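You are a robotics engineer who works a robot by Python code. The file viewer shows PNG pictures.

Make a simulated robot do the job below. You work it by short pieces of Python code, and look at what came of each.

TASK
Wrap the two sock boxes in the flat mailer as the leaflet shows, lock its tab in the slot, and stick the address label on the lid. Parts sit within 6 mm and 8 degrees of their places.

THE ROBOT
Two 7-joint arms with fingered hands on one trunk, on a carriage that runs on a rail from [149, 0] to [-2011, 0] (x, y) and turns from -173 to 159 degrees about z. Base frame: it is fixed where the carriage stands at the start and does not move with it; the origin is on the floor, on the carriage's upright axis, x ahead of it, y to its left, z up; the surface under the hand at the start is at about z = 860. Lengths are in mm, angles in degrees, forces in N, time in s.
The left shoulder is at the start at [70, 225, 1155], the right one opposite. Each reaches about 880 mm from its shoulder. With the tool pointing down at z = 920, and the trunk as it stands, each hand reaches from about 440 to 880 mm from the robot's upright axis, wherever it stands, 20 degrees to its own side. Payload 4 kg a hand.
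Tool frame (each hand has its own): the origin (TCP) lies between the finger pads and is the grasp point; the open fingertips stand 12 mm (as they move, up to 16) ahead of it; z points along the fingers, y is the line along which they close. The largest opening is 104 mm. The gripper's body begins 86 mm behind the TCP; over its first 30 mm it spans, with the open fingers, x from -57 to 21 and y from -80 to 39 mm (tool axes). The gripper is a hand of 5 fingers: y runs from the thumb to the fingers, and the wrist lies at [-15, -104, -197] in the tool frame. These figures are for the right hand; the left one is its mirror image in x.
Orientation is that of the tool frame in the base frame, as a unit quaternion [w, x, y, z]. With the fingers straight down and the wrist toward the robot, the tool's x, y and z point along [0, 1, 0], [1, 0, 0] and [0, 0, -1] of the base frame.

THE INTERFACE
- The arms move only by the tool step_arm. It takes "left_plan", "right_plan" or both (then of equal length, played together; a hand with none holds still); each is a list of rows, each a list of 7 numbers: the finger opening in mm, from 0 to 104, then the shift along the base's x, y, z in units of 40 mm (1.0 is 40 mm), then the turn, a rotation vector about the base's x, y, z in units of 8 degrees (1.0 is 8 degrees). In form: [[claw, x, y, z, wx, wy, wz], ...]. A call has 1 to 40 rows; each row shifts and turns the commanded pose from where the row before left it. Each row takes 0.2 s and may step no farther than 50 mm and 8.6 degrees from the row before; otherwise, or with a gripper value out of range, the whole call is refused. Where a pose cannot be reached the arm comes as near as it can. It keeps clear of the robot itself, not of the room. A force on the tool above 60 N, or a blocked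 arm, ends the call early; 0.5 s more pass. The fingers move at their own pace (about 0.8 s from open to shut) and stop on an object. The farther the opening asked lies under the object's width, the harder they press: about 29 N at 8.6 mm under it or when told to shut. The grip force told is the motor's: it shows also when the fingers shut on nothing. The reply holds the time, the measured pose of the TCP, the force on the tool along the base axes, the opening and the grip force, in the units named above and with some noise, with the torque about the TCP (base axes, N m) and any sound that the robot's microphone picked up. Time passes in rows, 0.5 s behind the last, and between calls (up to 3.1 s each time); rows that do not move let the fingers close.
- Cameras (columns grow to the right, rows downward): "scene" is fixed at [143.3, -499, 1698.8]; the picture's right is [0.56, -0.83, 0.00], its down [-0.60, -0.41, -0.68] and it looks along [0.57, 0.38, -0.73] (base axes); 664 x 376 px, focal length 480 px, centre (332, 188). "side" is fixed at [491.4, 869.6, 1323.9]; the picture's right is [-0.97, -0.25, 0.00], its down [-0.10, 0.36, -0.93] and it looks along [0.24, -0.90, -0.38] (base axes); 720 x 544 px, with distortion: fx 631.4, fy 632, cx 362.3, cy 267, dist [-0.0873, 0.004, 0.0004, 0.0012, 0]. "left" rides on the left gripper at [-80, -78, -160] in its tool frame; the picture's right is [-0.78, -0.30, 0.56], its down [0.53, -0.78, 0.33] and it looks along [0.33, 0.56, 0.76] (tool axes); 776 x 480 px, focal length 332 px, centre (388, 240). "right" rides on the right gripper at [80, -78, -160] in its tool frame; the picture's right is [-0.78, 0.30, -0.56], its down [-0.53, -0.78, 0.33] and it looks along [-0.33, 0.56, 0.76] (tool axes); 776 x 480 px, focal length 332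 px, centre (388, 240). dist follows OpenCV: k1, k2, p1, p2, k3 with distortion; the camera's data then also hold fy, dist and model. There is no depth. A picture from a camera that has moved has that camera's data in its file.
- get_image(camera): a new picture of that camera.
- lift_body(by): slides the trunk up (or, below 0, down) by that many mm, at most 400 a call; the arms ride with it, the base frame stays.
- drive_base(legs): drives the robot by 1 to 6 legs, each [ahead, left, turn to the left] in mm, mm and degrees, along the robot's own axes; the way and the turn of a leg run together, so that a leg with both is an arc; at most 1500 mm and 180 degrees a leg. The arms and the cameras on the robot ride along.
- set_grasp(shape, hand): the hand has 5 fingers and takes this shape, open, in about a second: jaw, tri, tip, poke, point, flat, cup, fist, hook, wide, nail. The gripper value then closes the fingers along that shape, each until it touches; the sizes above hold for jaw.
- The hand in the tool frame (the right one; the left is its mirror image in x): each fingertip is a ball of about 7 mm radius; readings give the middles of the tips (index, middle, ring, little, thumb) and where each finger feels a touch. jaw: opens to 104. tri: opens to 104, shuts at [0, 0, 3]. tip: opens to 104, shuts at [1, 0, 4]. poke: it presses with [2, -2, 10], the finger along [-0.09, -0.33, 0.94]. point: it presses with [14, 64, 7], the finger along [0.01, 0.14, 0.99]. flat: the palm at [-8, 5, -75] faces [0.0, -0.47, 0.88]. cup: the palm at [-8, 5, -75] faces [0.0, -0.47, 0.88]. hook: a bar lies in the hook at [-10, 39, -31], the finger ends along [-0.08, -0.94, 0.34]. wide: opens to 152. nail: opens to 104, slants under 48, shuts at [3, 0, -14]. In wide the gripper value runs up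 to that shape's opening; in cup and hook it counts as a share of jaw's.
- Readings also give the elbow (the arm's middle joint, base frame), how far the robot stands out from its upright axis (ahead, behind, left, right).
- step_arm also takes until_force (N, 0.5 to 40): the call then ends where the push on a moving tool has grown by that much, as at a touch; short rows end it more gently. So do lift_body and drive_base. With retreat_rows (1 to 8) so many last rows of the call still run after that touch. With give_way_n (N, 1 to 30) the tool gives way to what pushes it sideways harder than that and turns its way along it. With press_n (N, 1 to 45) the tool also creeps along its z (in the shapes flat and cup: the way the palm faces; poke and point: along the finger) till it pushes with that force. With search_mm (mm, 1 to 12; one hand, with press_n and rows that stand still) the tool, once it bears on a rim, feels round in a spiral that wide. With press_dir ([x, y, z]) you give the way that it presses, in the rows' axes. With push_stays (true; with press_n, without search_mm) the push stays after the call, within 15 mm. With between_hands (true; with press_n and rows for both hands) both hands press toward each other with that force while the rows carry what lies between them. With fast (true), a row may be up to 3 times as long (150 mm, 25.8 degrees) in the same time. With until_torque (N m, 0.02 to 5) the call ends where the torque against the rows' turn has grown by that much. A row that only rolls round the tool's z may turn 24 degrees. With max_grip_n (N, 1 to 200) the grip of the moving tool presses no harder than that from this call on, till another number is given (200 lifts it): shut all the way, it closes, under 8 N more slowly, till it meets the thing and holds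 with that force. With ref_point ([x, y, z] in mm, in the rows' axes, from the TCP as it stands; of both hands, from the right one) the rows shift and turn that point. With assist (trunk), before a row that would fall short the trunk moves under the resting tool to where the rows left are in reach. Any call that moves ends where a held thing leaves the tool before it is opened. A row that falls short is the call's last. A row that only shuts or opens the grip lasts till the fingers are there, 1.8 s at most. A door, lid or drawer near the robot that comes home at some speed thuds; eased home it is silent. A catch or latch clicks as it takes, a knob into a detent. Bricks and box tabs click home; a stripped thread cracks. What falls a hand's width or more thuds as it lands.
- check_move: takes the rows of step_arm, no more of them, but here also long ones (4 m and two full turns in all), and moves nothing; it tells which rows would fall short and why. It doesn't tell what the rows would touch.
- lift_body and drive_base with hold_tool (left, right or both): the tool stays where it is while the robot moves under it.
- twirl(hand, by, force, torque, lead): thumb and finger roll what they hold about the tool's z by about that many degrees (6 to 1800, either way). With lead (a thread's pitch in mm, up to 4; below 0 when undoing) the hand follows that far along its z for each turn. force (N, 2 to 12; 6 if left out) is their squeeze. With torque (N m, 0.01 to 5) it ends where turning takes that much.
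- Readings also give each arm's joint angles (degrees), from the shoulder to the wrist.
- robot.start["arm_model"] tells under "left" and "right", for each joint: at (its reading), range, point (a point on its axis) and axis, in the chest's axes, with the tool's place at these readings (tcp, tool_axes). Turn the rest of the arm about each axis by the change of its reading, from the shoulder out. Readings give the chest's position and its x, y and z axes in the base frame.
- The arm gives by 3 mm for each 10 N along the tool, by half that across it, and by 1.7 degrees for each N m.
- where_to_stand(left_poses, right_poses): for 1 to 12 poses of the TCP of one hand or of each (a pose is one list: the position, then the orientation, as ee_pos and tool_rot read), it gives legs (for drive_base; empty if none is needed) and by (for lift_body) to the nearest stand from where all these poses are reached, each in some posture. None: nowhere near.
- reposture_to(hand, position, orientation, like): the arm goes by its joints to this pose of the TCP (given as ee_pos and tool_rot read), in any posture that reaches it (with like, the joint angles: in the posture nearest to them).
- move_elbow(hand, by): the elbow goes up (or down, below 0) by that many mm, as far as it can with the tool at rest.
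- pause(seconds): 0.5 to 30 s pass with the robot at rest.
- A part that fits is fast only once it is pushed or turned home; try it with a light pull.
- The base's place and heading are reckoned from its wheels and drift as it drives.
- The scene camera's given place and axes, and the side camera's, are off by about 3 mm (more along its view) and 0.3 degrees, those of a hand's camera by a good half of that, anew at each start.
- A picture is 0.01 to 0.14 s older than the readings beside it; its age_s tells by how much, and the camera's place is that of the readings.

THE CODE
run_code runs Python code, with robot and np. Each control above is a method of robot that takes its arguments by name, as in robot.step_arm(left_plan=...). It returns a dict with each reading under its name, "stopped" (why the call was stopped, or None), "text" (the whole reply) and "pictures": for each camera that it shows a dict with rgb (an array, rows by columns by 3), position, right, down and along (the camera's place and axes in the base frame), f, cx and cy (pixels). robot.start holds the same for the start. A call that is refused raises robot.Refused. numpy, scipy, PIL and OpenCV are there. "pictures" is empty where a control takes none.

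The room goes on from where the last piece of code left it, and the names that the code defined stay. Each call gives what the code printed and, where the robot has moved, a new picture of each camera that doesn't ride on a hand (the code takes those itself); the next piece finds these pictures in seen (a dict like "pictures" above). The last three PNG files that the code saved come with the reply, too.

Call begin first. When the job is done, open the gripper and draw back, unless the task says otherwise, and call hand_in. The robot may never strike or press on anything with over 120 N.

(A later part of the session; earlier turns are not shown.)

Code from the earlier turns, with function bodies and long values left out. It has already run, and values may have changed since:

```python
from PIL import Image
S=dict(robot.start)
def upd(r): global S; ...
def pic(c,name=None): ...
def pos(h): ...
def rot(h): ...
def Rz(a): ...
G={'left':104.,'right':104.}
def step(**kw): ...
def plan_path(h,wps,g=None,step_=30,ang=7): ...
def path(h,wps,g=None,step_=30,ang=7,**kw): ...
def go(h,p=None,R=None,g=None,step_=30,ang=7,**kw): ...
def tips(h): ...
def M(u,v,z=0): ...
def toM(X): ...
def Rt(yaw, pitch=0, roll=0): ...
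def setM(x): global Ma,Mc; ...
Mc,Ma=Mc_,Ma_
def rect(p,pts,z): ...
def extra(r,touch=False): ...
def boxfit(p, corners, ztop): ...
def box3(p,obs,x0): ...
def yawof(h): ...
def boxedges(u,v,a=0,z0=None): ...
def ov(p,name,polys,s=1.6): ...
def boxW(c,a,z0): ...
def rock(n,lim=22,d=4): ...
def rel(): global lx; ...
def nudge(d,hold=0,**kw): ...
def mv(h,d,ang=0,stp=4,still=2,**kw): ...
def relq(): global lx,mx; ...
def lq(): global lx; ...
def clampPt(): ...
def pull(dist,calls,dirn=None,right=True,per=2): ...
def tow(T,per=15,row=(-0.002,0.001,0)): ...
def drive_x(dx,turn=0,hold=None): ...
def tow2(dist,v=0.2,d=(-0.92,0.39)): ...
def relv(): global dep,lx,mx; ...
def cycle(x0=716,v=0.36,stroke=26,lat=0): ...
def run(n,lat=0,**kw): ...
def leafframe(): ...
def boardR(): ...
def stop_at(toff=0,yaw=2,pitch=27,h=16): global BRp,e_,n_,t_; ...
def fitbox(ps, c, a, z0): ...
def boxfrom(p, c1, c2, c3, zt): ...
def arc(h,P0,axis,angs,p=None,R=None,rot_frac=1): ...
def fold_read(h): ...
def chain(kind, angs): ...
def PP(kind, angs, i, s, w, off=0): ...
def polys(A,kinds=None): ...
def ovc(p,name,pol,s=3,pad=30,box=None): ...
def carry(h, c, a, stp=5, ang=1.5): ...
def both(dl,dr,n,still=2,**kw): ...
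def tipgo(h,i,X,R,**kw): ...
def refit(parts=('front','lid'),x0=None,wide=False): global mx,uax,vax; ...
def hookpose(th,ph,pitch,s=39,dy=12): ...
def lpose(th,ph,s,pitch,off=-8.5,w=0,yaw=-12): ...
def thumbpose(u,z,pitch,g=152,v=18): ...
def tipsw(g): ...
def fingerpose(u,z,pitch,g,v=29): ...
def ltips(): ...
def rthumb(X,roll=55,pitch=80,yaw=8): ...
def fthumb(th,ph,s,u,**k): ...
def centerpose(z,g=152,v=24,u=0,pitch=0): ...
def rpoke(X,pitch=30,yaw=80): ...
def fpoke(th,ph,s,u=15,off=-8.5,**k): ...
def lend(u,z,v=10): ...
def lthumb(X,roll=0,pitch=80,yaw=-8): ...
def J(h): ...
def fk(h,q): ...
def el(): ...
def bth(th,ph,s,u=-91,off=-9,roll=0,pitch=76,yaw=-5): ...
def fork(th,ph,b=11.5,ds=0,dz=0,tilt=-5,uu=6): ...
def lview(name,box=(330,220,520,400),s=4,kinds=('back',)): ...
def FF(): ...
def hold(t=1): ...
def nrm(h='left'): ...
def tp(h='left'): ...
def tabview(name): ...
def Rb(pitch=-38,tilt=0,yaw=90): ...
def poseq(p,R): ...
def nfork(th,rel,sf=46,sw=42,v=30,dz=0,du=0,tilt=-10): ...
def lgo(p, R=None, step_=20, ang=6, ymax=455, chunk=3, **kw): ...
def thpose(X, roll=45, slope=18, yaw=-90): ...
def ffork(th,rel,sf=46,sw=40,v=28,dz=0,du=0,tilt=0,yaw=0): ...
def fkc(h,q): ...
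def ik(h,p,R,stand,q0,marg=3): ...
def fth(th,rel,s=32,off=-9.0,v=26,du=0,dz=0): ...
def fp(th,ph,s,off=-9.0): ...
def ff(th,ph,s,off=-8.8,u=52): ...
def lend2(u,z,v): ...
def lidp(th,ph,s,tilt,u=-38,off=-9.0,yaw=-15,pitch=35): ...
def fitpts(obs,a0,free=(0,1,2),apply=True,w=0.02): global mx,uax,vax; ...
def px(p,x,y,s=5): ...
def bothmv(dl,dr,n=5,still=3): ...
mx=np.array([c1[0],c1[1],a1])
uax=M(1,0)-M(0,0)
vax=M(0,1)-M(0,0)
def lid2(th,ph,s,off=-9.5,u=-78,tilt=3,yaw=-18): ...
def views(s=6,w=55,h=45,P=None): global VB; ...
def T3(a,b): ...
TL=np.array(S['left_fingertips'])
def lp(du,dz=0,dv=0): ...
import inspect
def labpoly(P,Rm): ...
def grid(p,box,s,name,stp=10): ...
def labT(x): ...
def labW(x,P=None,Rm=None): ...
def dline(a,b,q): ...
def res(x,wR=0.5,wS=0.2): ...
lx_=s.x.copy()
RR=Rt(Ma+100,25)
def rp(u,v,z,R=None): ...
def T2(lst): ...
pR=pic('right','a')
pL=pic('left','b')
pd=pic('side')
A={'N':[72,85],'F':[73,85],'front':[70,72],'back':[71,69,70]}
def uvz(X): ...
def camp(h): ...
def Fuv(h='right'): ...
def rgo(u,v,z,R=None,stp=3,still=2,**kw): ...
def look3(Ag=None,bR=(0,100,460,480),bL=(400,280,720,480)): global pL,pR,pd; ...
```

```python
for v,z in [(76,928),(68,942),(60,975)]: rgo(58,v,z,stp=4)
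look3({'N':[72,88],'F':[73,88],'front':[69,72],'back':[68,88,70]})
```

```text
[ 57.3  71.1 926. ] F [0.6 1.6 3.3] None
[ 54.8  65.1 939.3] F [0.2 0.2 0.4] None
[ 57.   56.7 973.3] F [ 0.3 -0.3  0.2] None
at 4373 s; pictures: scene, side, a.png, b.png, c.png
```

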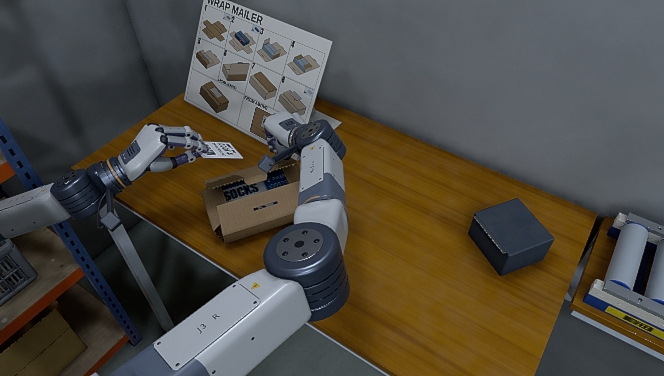

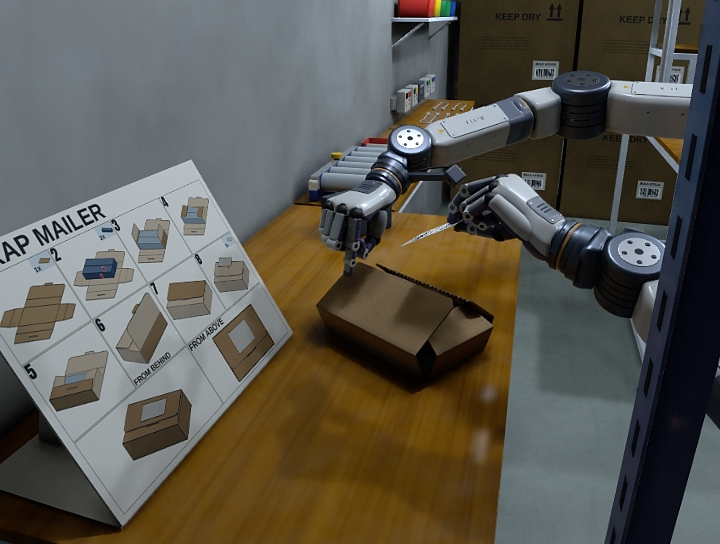

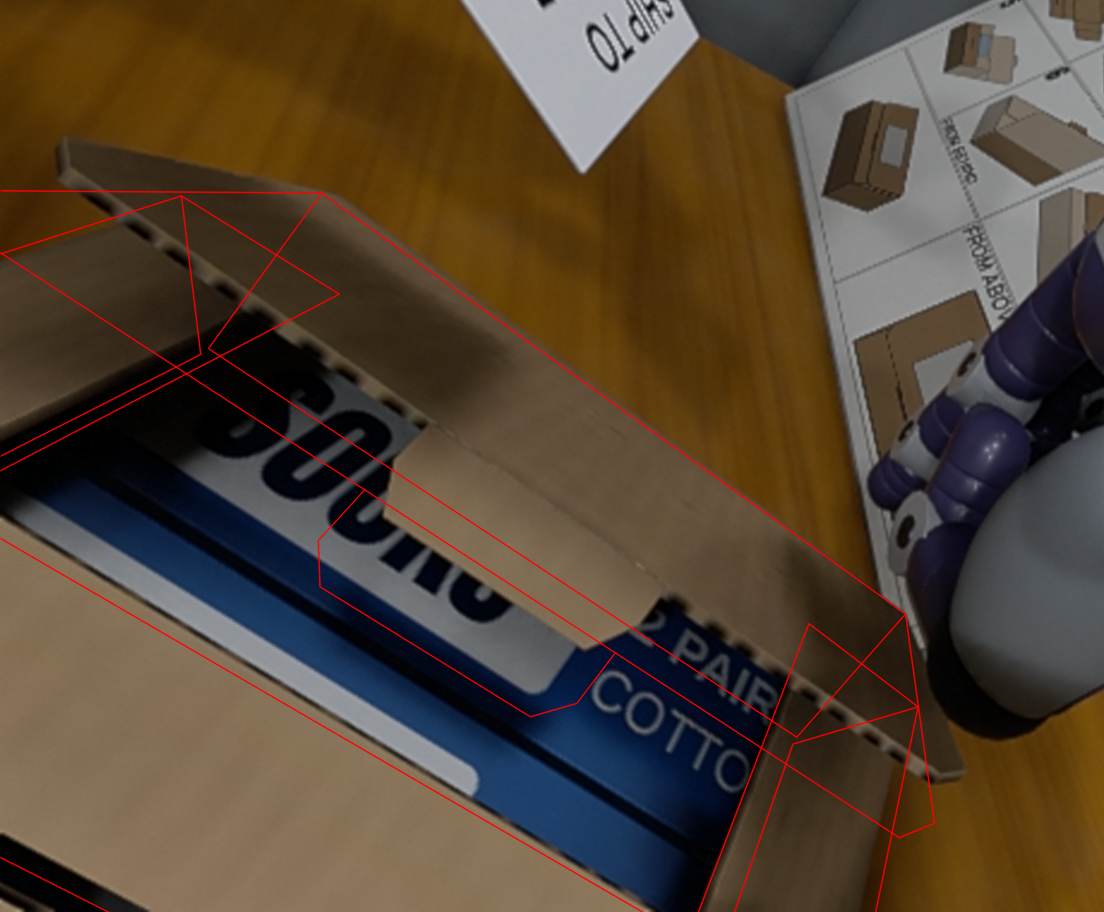

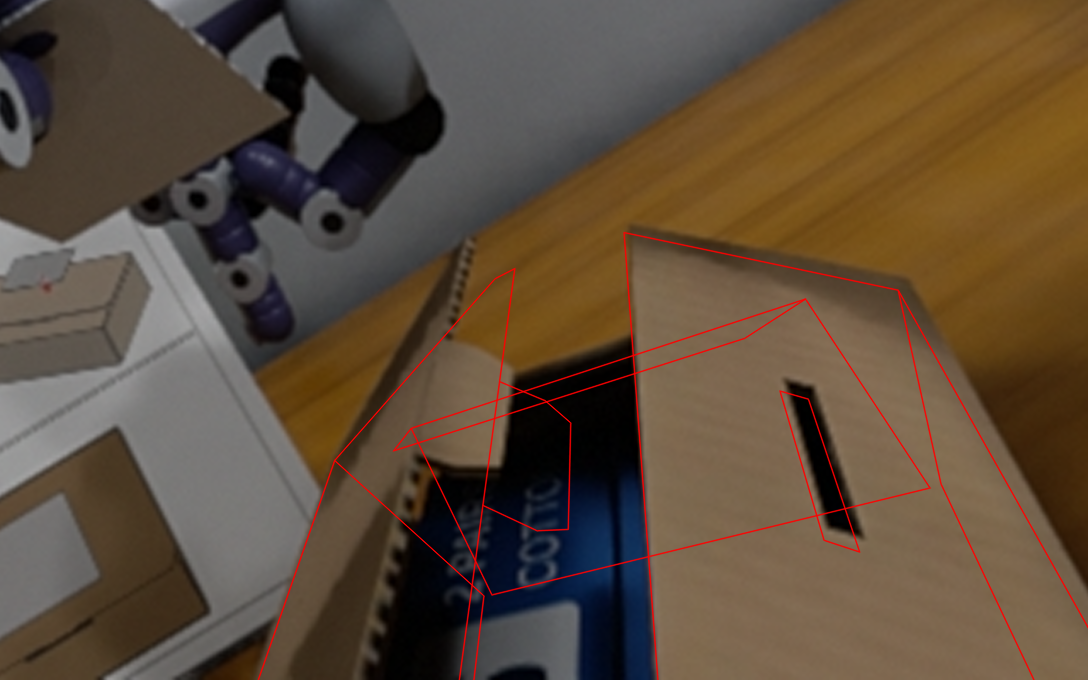

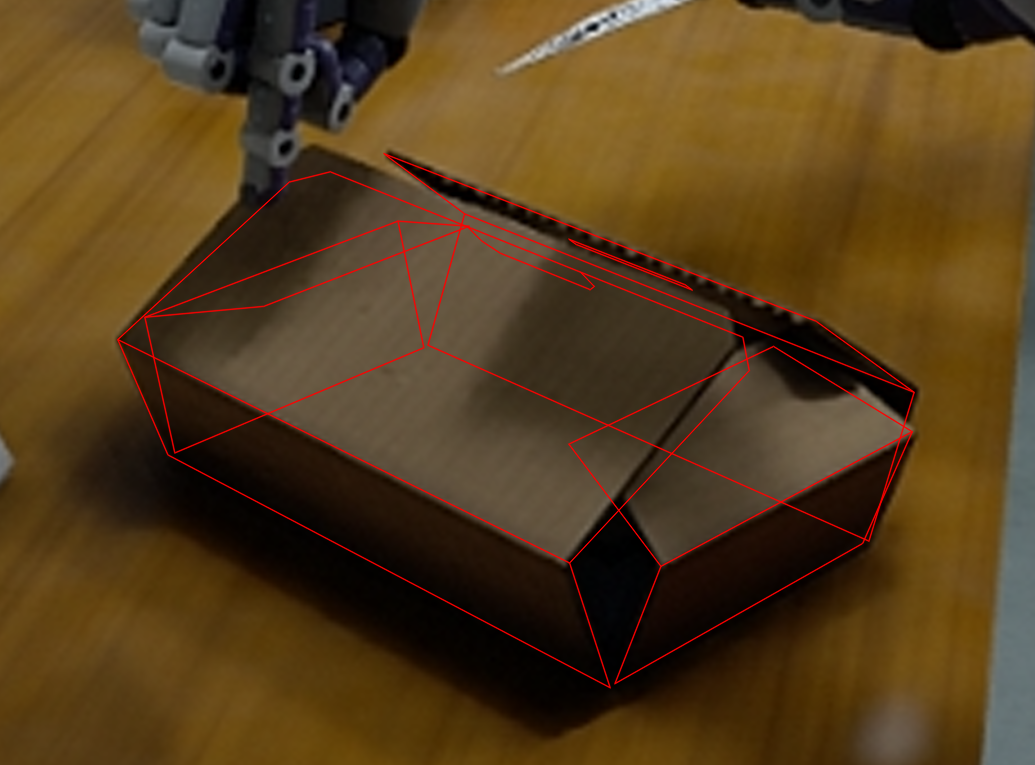

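```python
for v,z in [(62,945),(66,931),(73,926),(80,920),(86,914)]: 
    rgo(58,v,z,stp=3)
    if S['right_mean force'][2]>9: break
for k in range(3): hold(5)
look3({'N':[70,96],'F':[70,98],'front':[69,72],'back':[43,112,70]})
import shutil; shutil.copy('c.png','d.png')
for v,z in [(76,928),(68,942),(60,975)]: rgo(58,v,z,stp=4)
look3({'N':[72,86],'F':[73,86],'front':[69,72],'back':[67,80,70]})
Image.open('d.png').save('a.png')
```

```text
[ 57.1  60.8 944.5] F [0.  0.1 0.7] None
[ 57.6  63.8 931. ] F [-0.   0.3  2.5] None
[ 57.8  70.3 927. ] F [-0.  -0.2  4.3] None
[ 56.8  81.  920.6] F [-0.1 -0.3  4.7] None
[ 57.5  86.7 916.5] F [-0.1  1.6  9.4] None
FL [0.18, -0.03, 0.08] FR [0.72, 1.17, 8.59] touch [True, True, False, False, True]
FL [0.01, -0.04, 0.05] FR [0.96, 1.15, 8.23] touch [True, True, False, False, True]
FL [-0.03, 0.07, 0.02] FR [0.42, 0.83, 7.89] touch [True, True, False, False, True]
[ 58.7  74.9 924.1] F [-0.4  1.   1. ] None
[ 56.8  64.9 940. ] F [ 0.1 -0.1  0.2] None
[ 57.2  53.7 973.8] F [ 0.4 -0.   0.4] None
at 4402 s; pictures: scene, side, b.png, c.png, a.png
```

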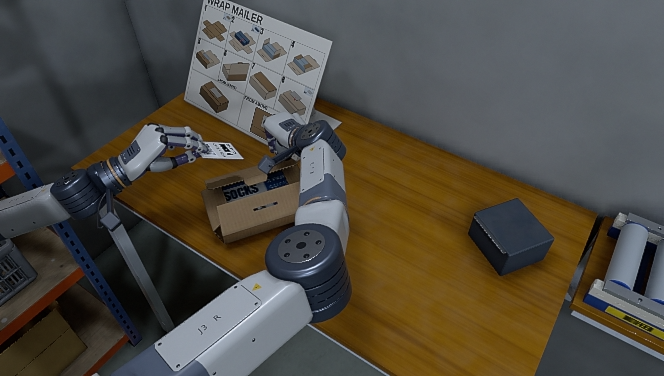

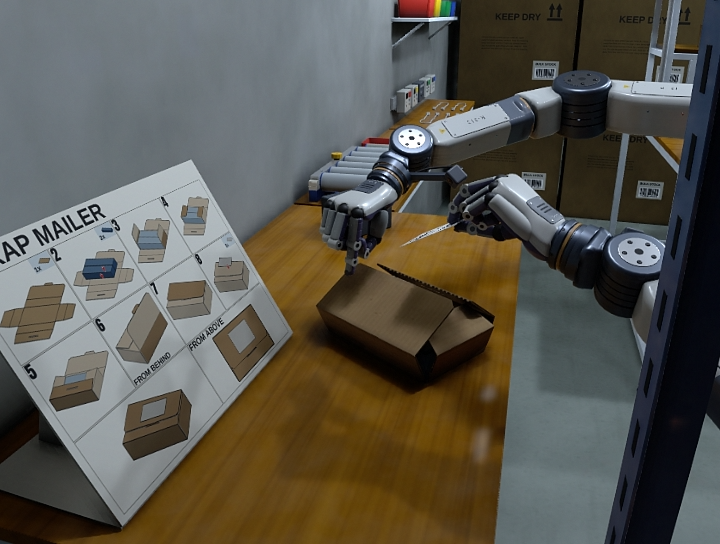

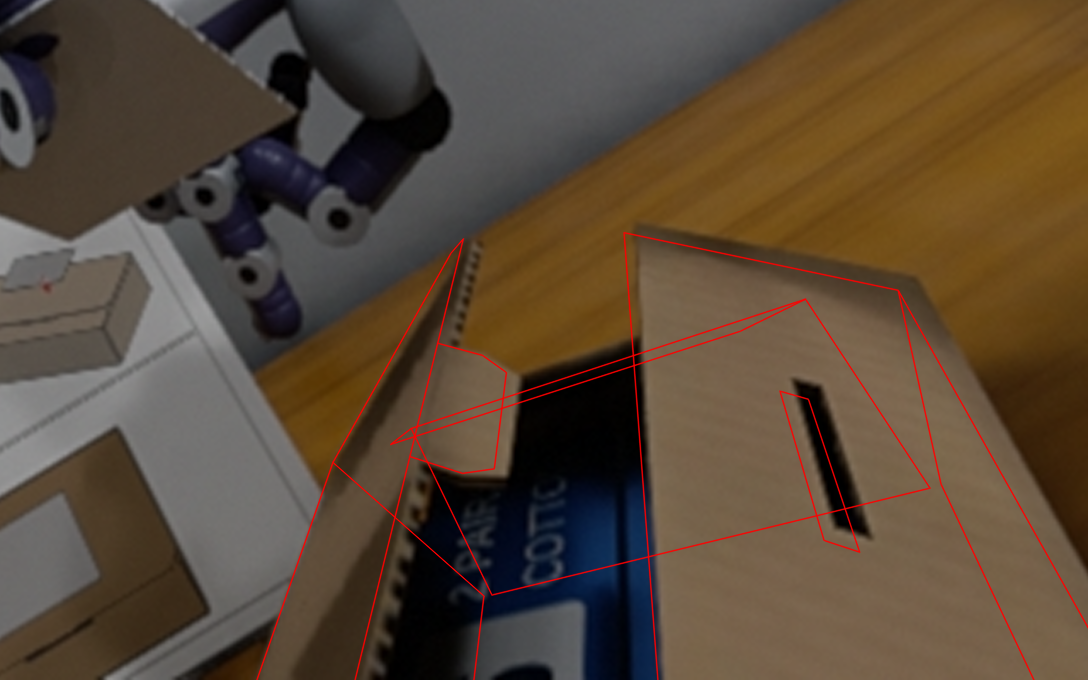

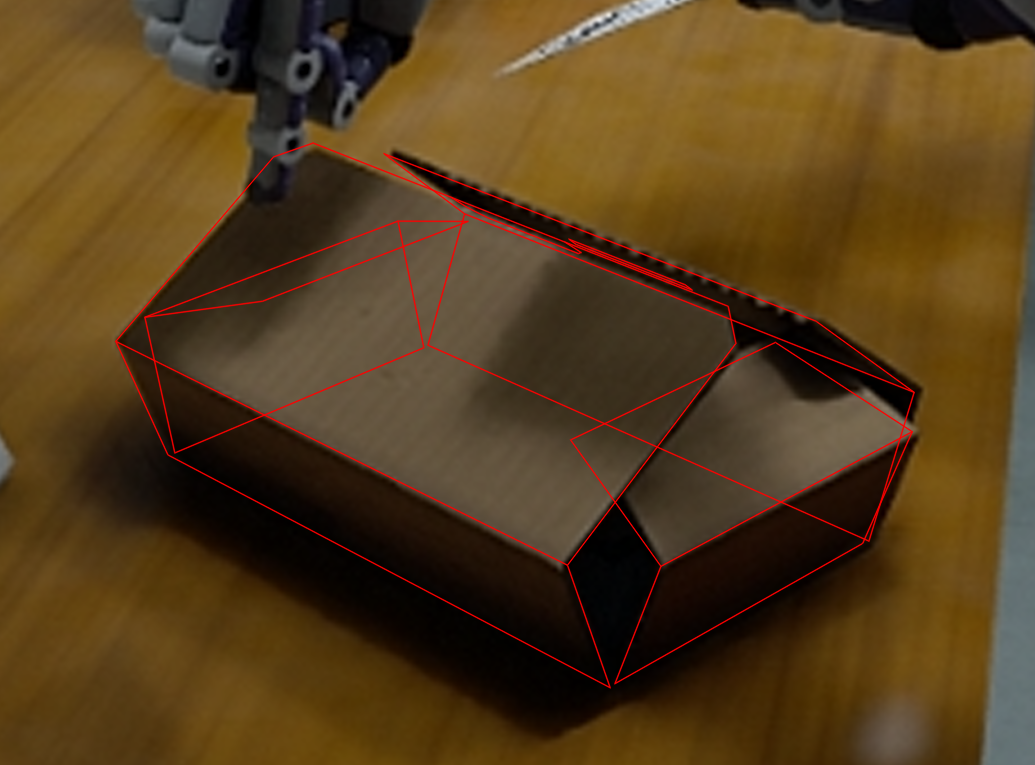

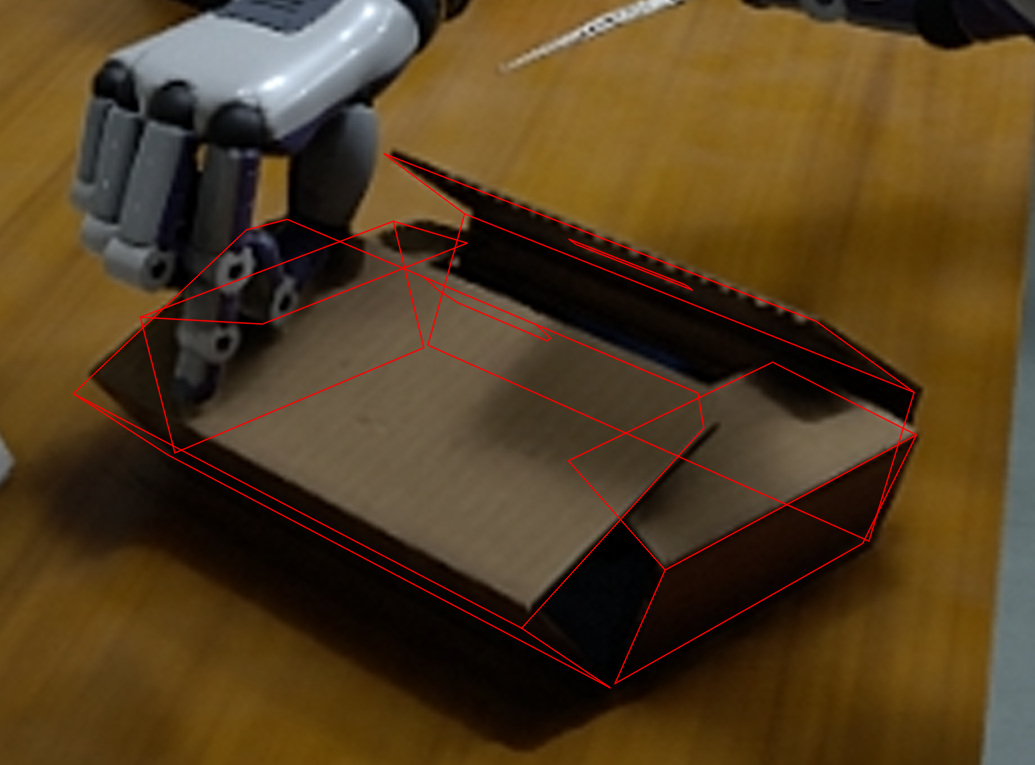

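```python
mx=np.array(mx)+np.r_[-1.5*vax[:2],0]; setM(mx)
rgo(58,20,1005,stp=10,still=0); rgo(58,-62,990,stp=10,still=0); rgo(58,-62,950,stp=8)
for v,z in [(-62,937),(-65,930),(-72,925),(-78,921),(-82,918),(-85,915.5)]: 
    rgo(58,v,z,stp=2.5)
    if S['right_mean force'][2]>7: break
look3({'N':[70,96],'F':[70,98],'front':[43,108],'back':[67,80,70]},bR=(0,0,460,380))
```

```text
[  57.8   18.9 1002.5] F [ 0.4 -0.   0.4] None
[ 56.2 -66.9 987.1] F [ 0.4 -0.   0.4] None
[ 57.2 -65.6 948.2] F [-0.3  0.2  0. ] None
[ 58.2 -66.4 936.1] F [ 0.4 -0.1  0.2] None
[ 56.8 -68.6 930.6] F [0.8 0.2 4.7] None
[ 57.1 -71.4 925.8] F [0.2 0.1 6.3] None
[ 56.1 -76.3 921.1] F [-1.2 -0.5  8. ] None
at 4414 s; pictures: scene, side, a.png, b.png, c.png
```

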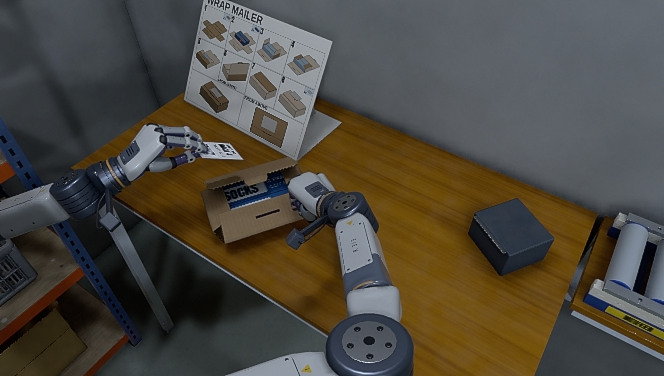

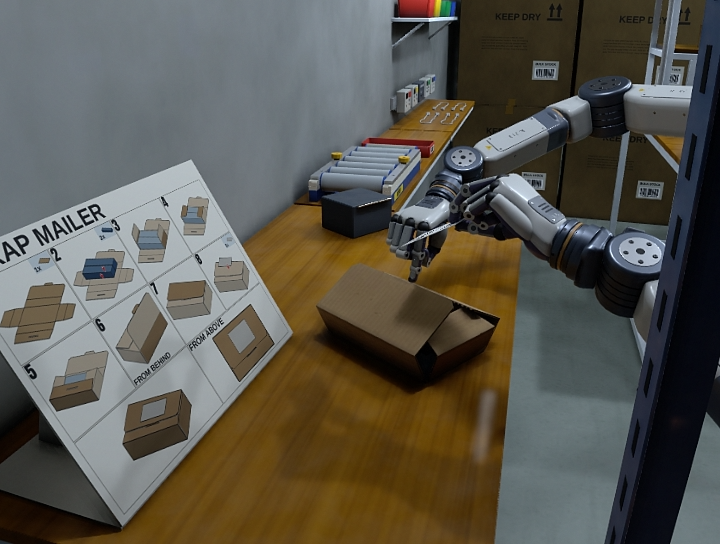

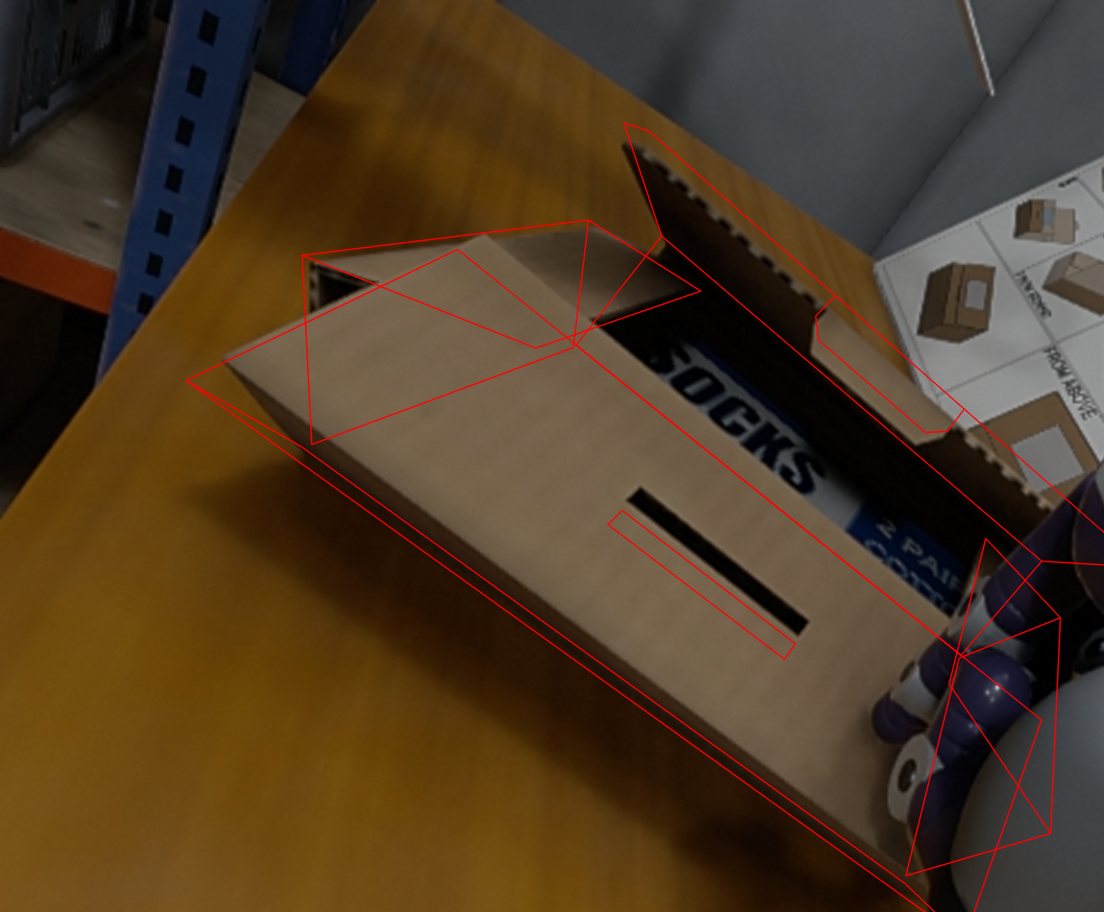

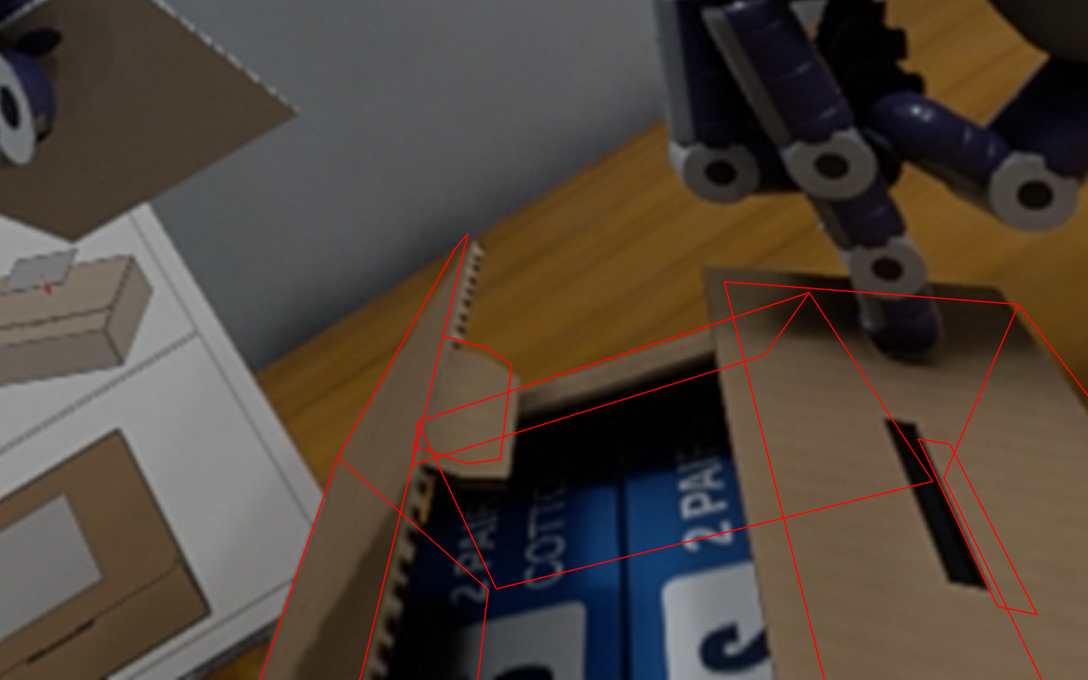

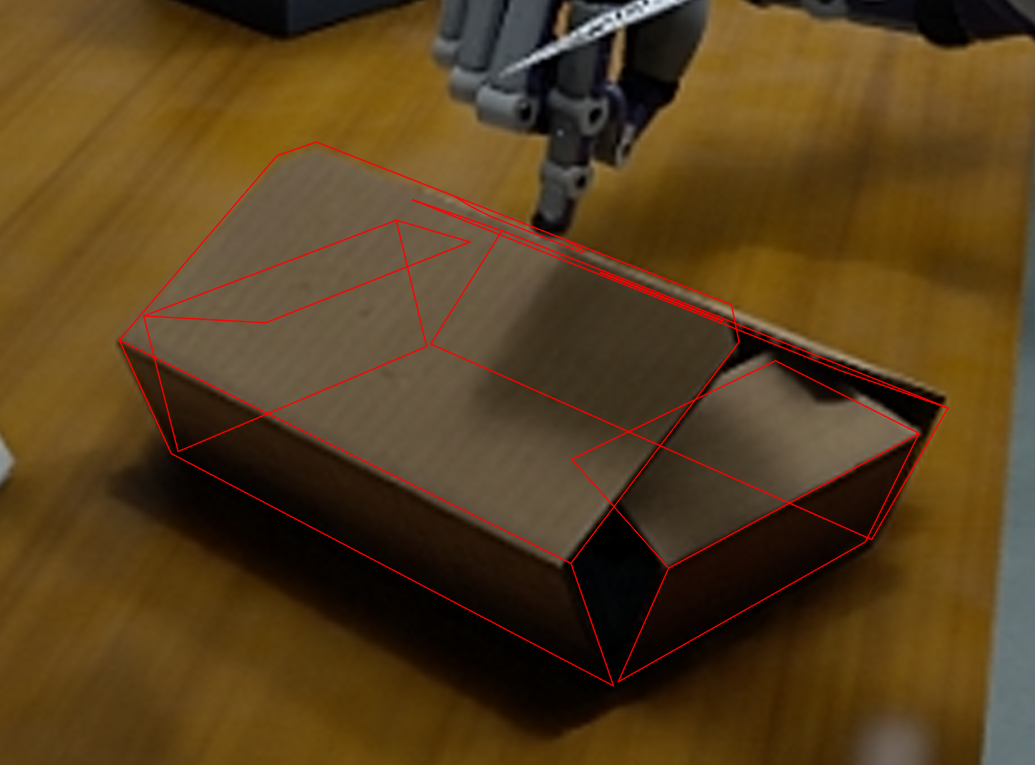

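```python
for v,z in [(-85,917.5),(-89,914),(-92,911)]: 
    rgo(58,v,z,stp=2)
    if S['right_mean force'][2]>7: break
hold(2)
look3({'N':[70,96],'F':[70,98],'front':[41,109],'back':[67,82,70]},bR=(0,0,460,380))
```

```text
[ 56.8 -84.5 918. ] F [-2.5  0.1  7. ] None
FL [-0.1, 0.03, -0.06] FR [-3.18, -0.18, 6.92] touch [True, True, False, False, True]
at 4417 s; pictures: scene, side, a.png, b.png, c.png
```

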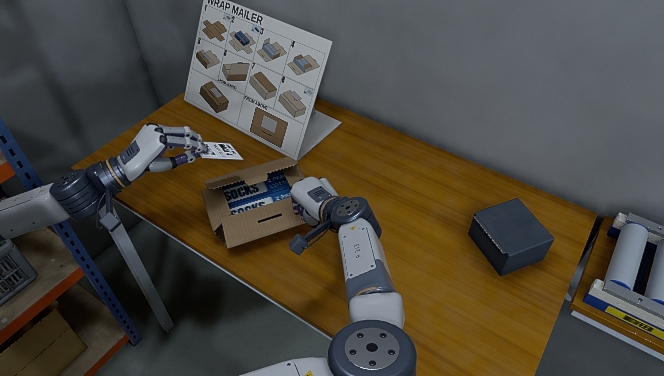

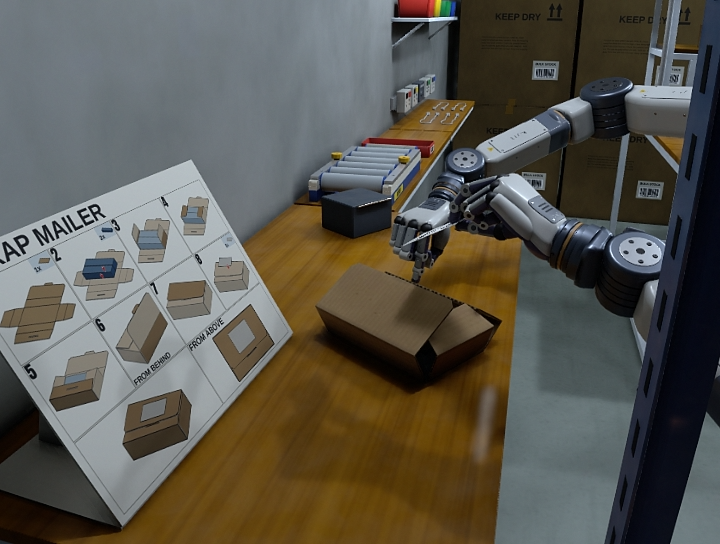

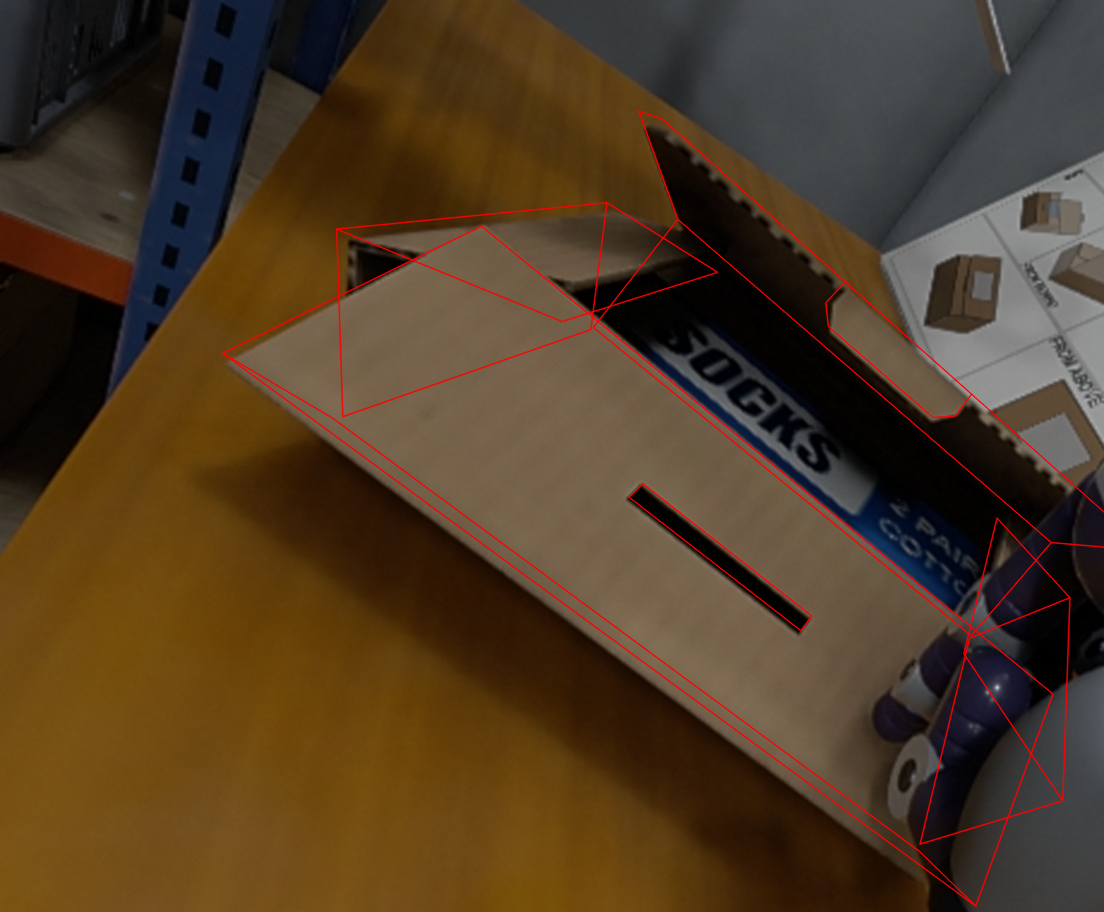

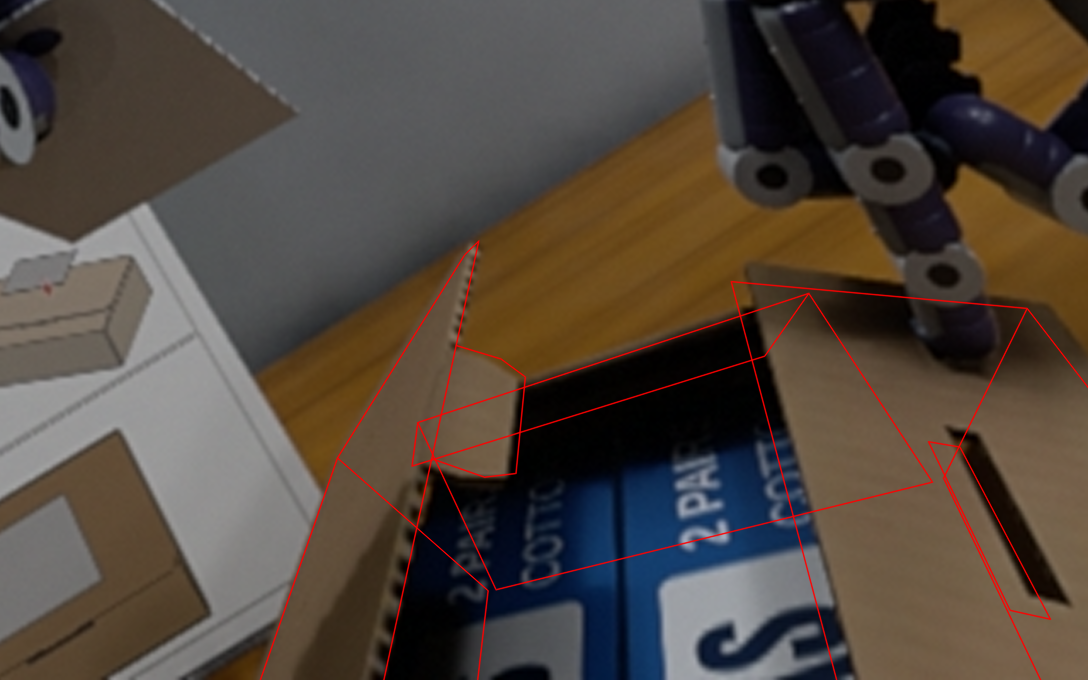

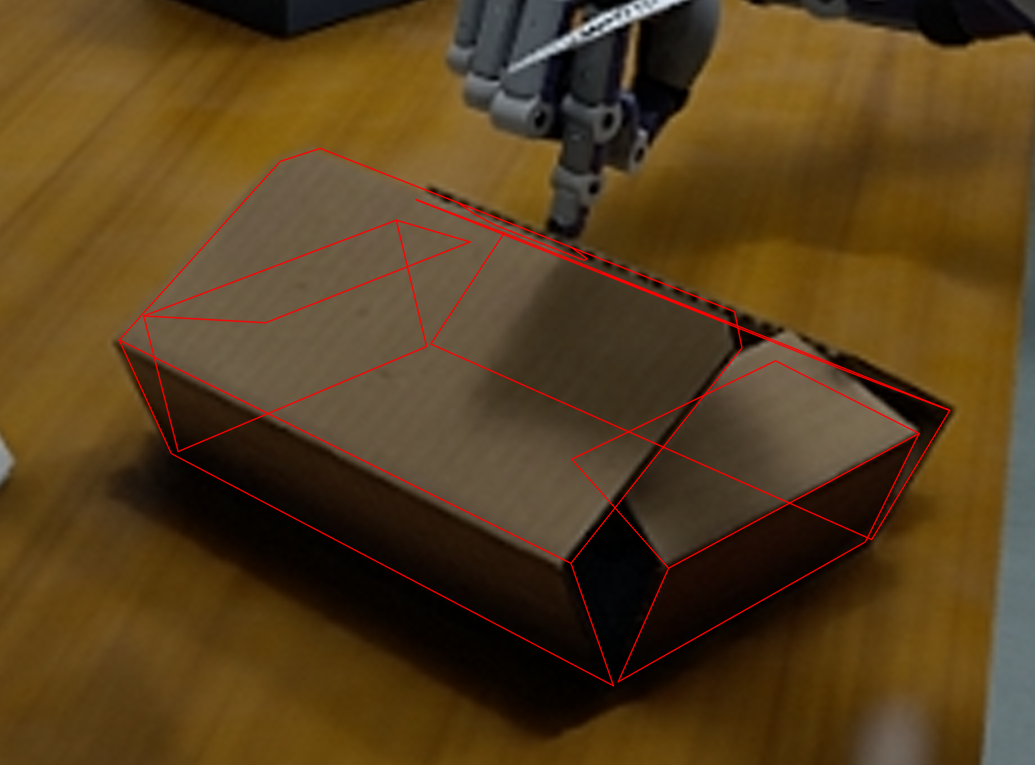

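```python
for v,z in [(-83,922),(-79,927),(-73,934),(-68,945),(-68,975)]: rgo(57,v,z,stp=2.5)
look3({'N':[72,86],'F':[73,86],'front':[66,80],'back':[67,82,70]},bR=(0,0,460,380))
```

```text
[ 60.2 -80.  918.9] F [ 0.1 -2.3  4.1] None
[ 55.3 -75.9 923.7] F [ 0.2 -0.5  1.5] None
[ 57.6 -77.  934.1] F [ 0.2 -0.   0. ] None
[ 56.  -70.9 944.3] F [0.  0.5 0.2] None
[ 57.1 -70.5 974.3] F [-0.1  0.   0.1] None
at 4426 s; pictures: scene, side, a.png, b.png, c.png
```

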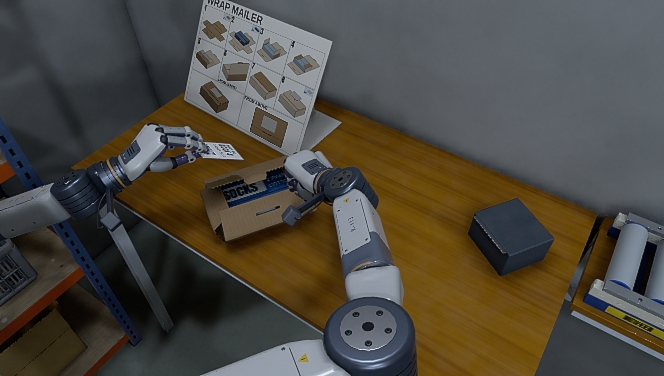

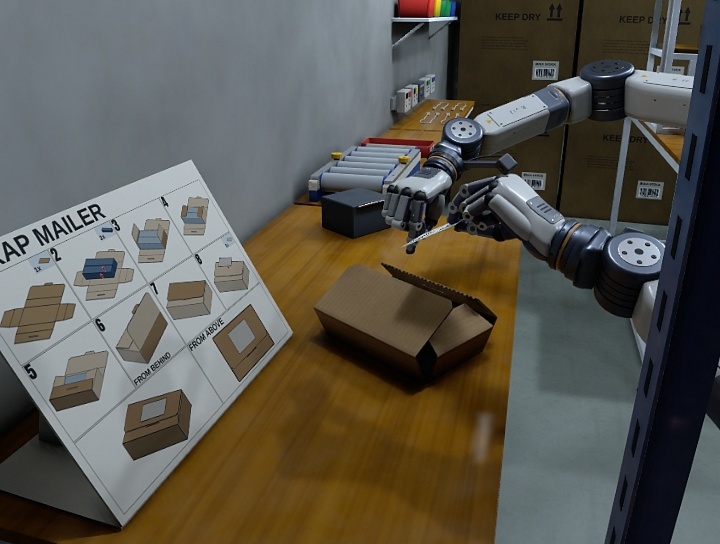

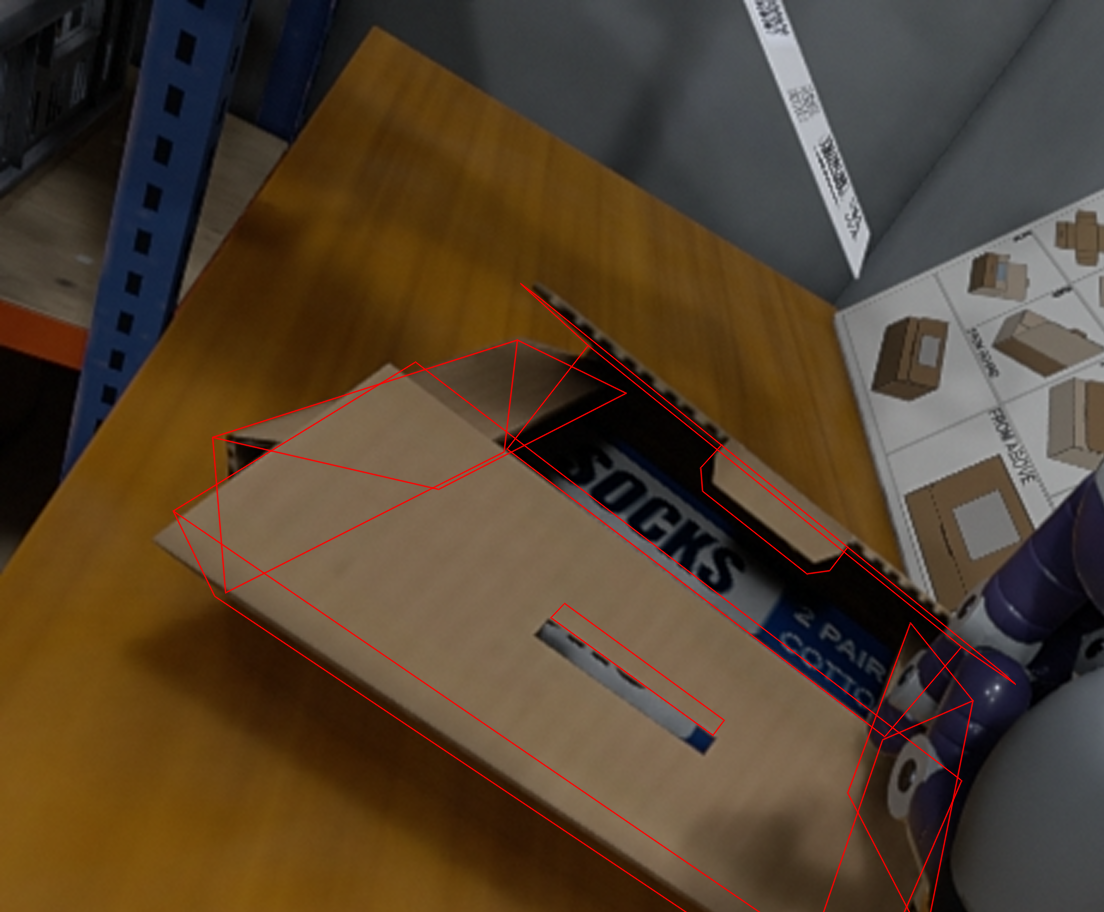

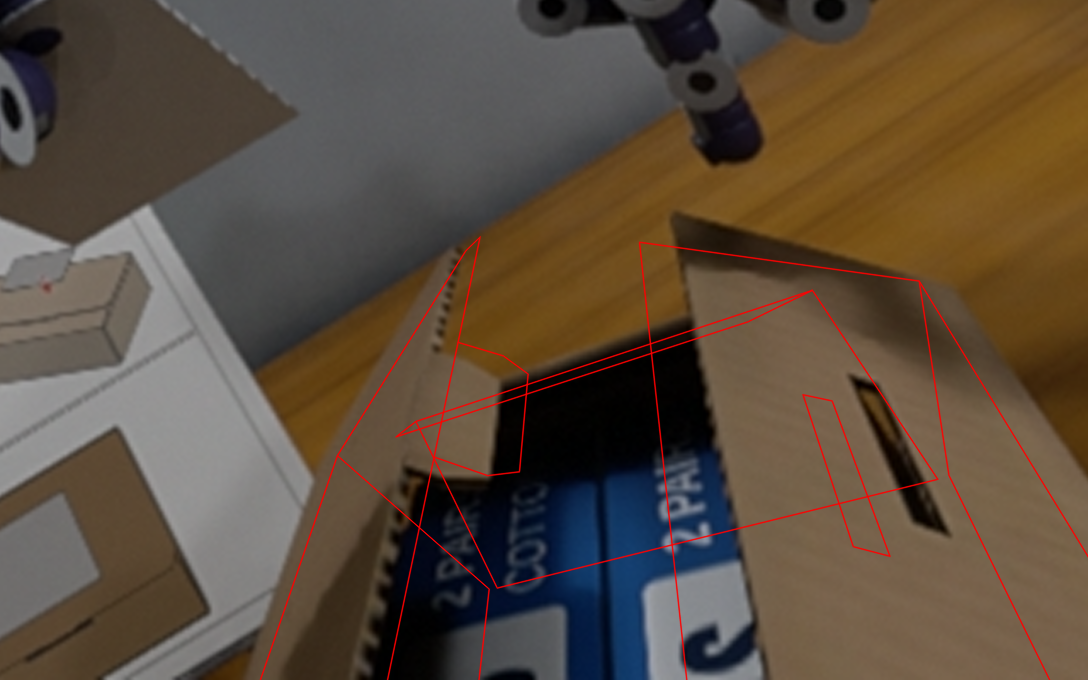

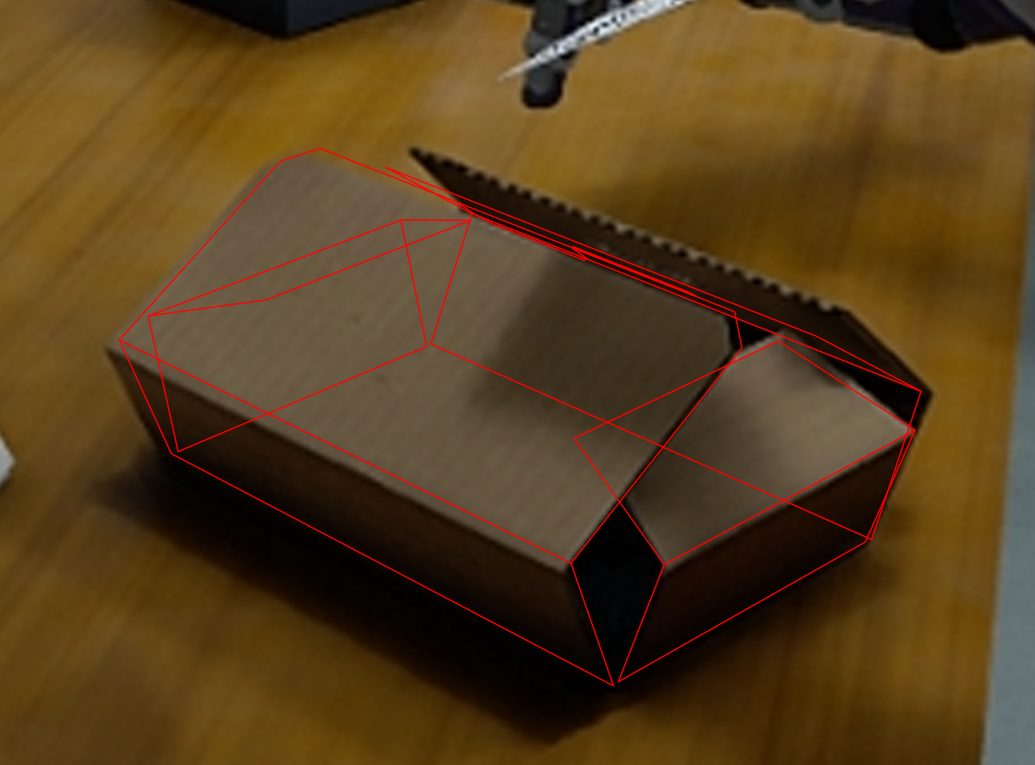

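```python
path('right',[(M(90,-110,1040),RR),(np.array([670,-330,1090.]),Rt(45,30))]); 
lgo([(np.array([630,40,1075.]),Rt(Ma+8,65)),(np.array([700,-30,1070.]),Rt(Ma+8,65))],max_grip_n=12)
extra(upd(robot.move_elbow(hand='left',by=60))); el()
drive_x(0,-22,hold='left'); hold(0.5)
lgo(np.array([765,-107,1060.]),Rt(-11,65),max_grip_n=12)
print(pos('left'),pos('right'),S['left_finger_force'],S['robot x, y, heading'])
pL=pic('left'); grid(pL,(360,250,520,360),7,'a')
```

```text
elbows [268.5, 269.9, 968.7] [228.0, -513.9, 1215.2] JL [49.6, 1.6, -50.5, 77.5, -34.1, -19.4, 68.4] JR [113.0, 74.8, -115.1, 77.4, -29.7, 39.7, 118.2]
elbows [295.3, 314.3, 1028.9] [226.2, -514.9, 1212.0] JL [62.5, 8.8, -70.8, 77.5, -42.3, -29.4, 97.7] JR [113.3, 74.7, -115.1, 77.4, -30.0, 39.9, 118.6]
None [-32.2, -1.7, -12.6] [355.4, 357.7, 1034.7] [17.5, -572.6, 1213.1]
FL [-0.23, -0.09, 0.09] FR [0.24, 0.06, -0.01] touch [True, True, False, False, True]
elbows [393.5, 229.4, 1026.4] [16.8, -572.7, 1212.2] JL [60.9, 18.6, -66.2, 76.7, -40.8, -52.1, 92.2] JR [113.2, 74.7, -115.1, 77.4, -29.9, 39.8, 118.5]
[ 764.8 -106.  1060.9] [ 493.9 -570.2 1088.6] 12.1 [-32.2, -1.7, -12.6]
at 4440 s; pictures: scene, side, a.png
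```

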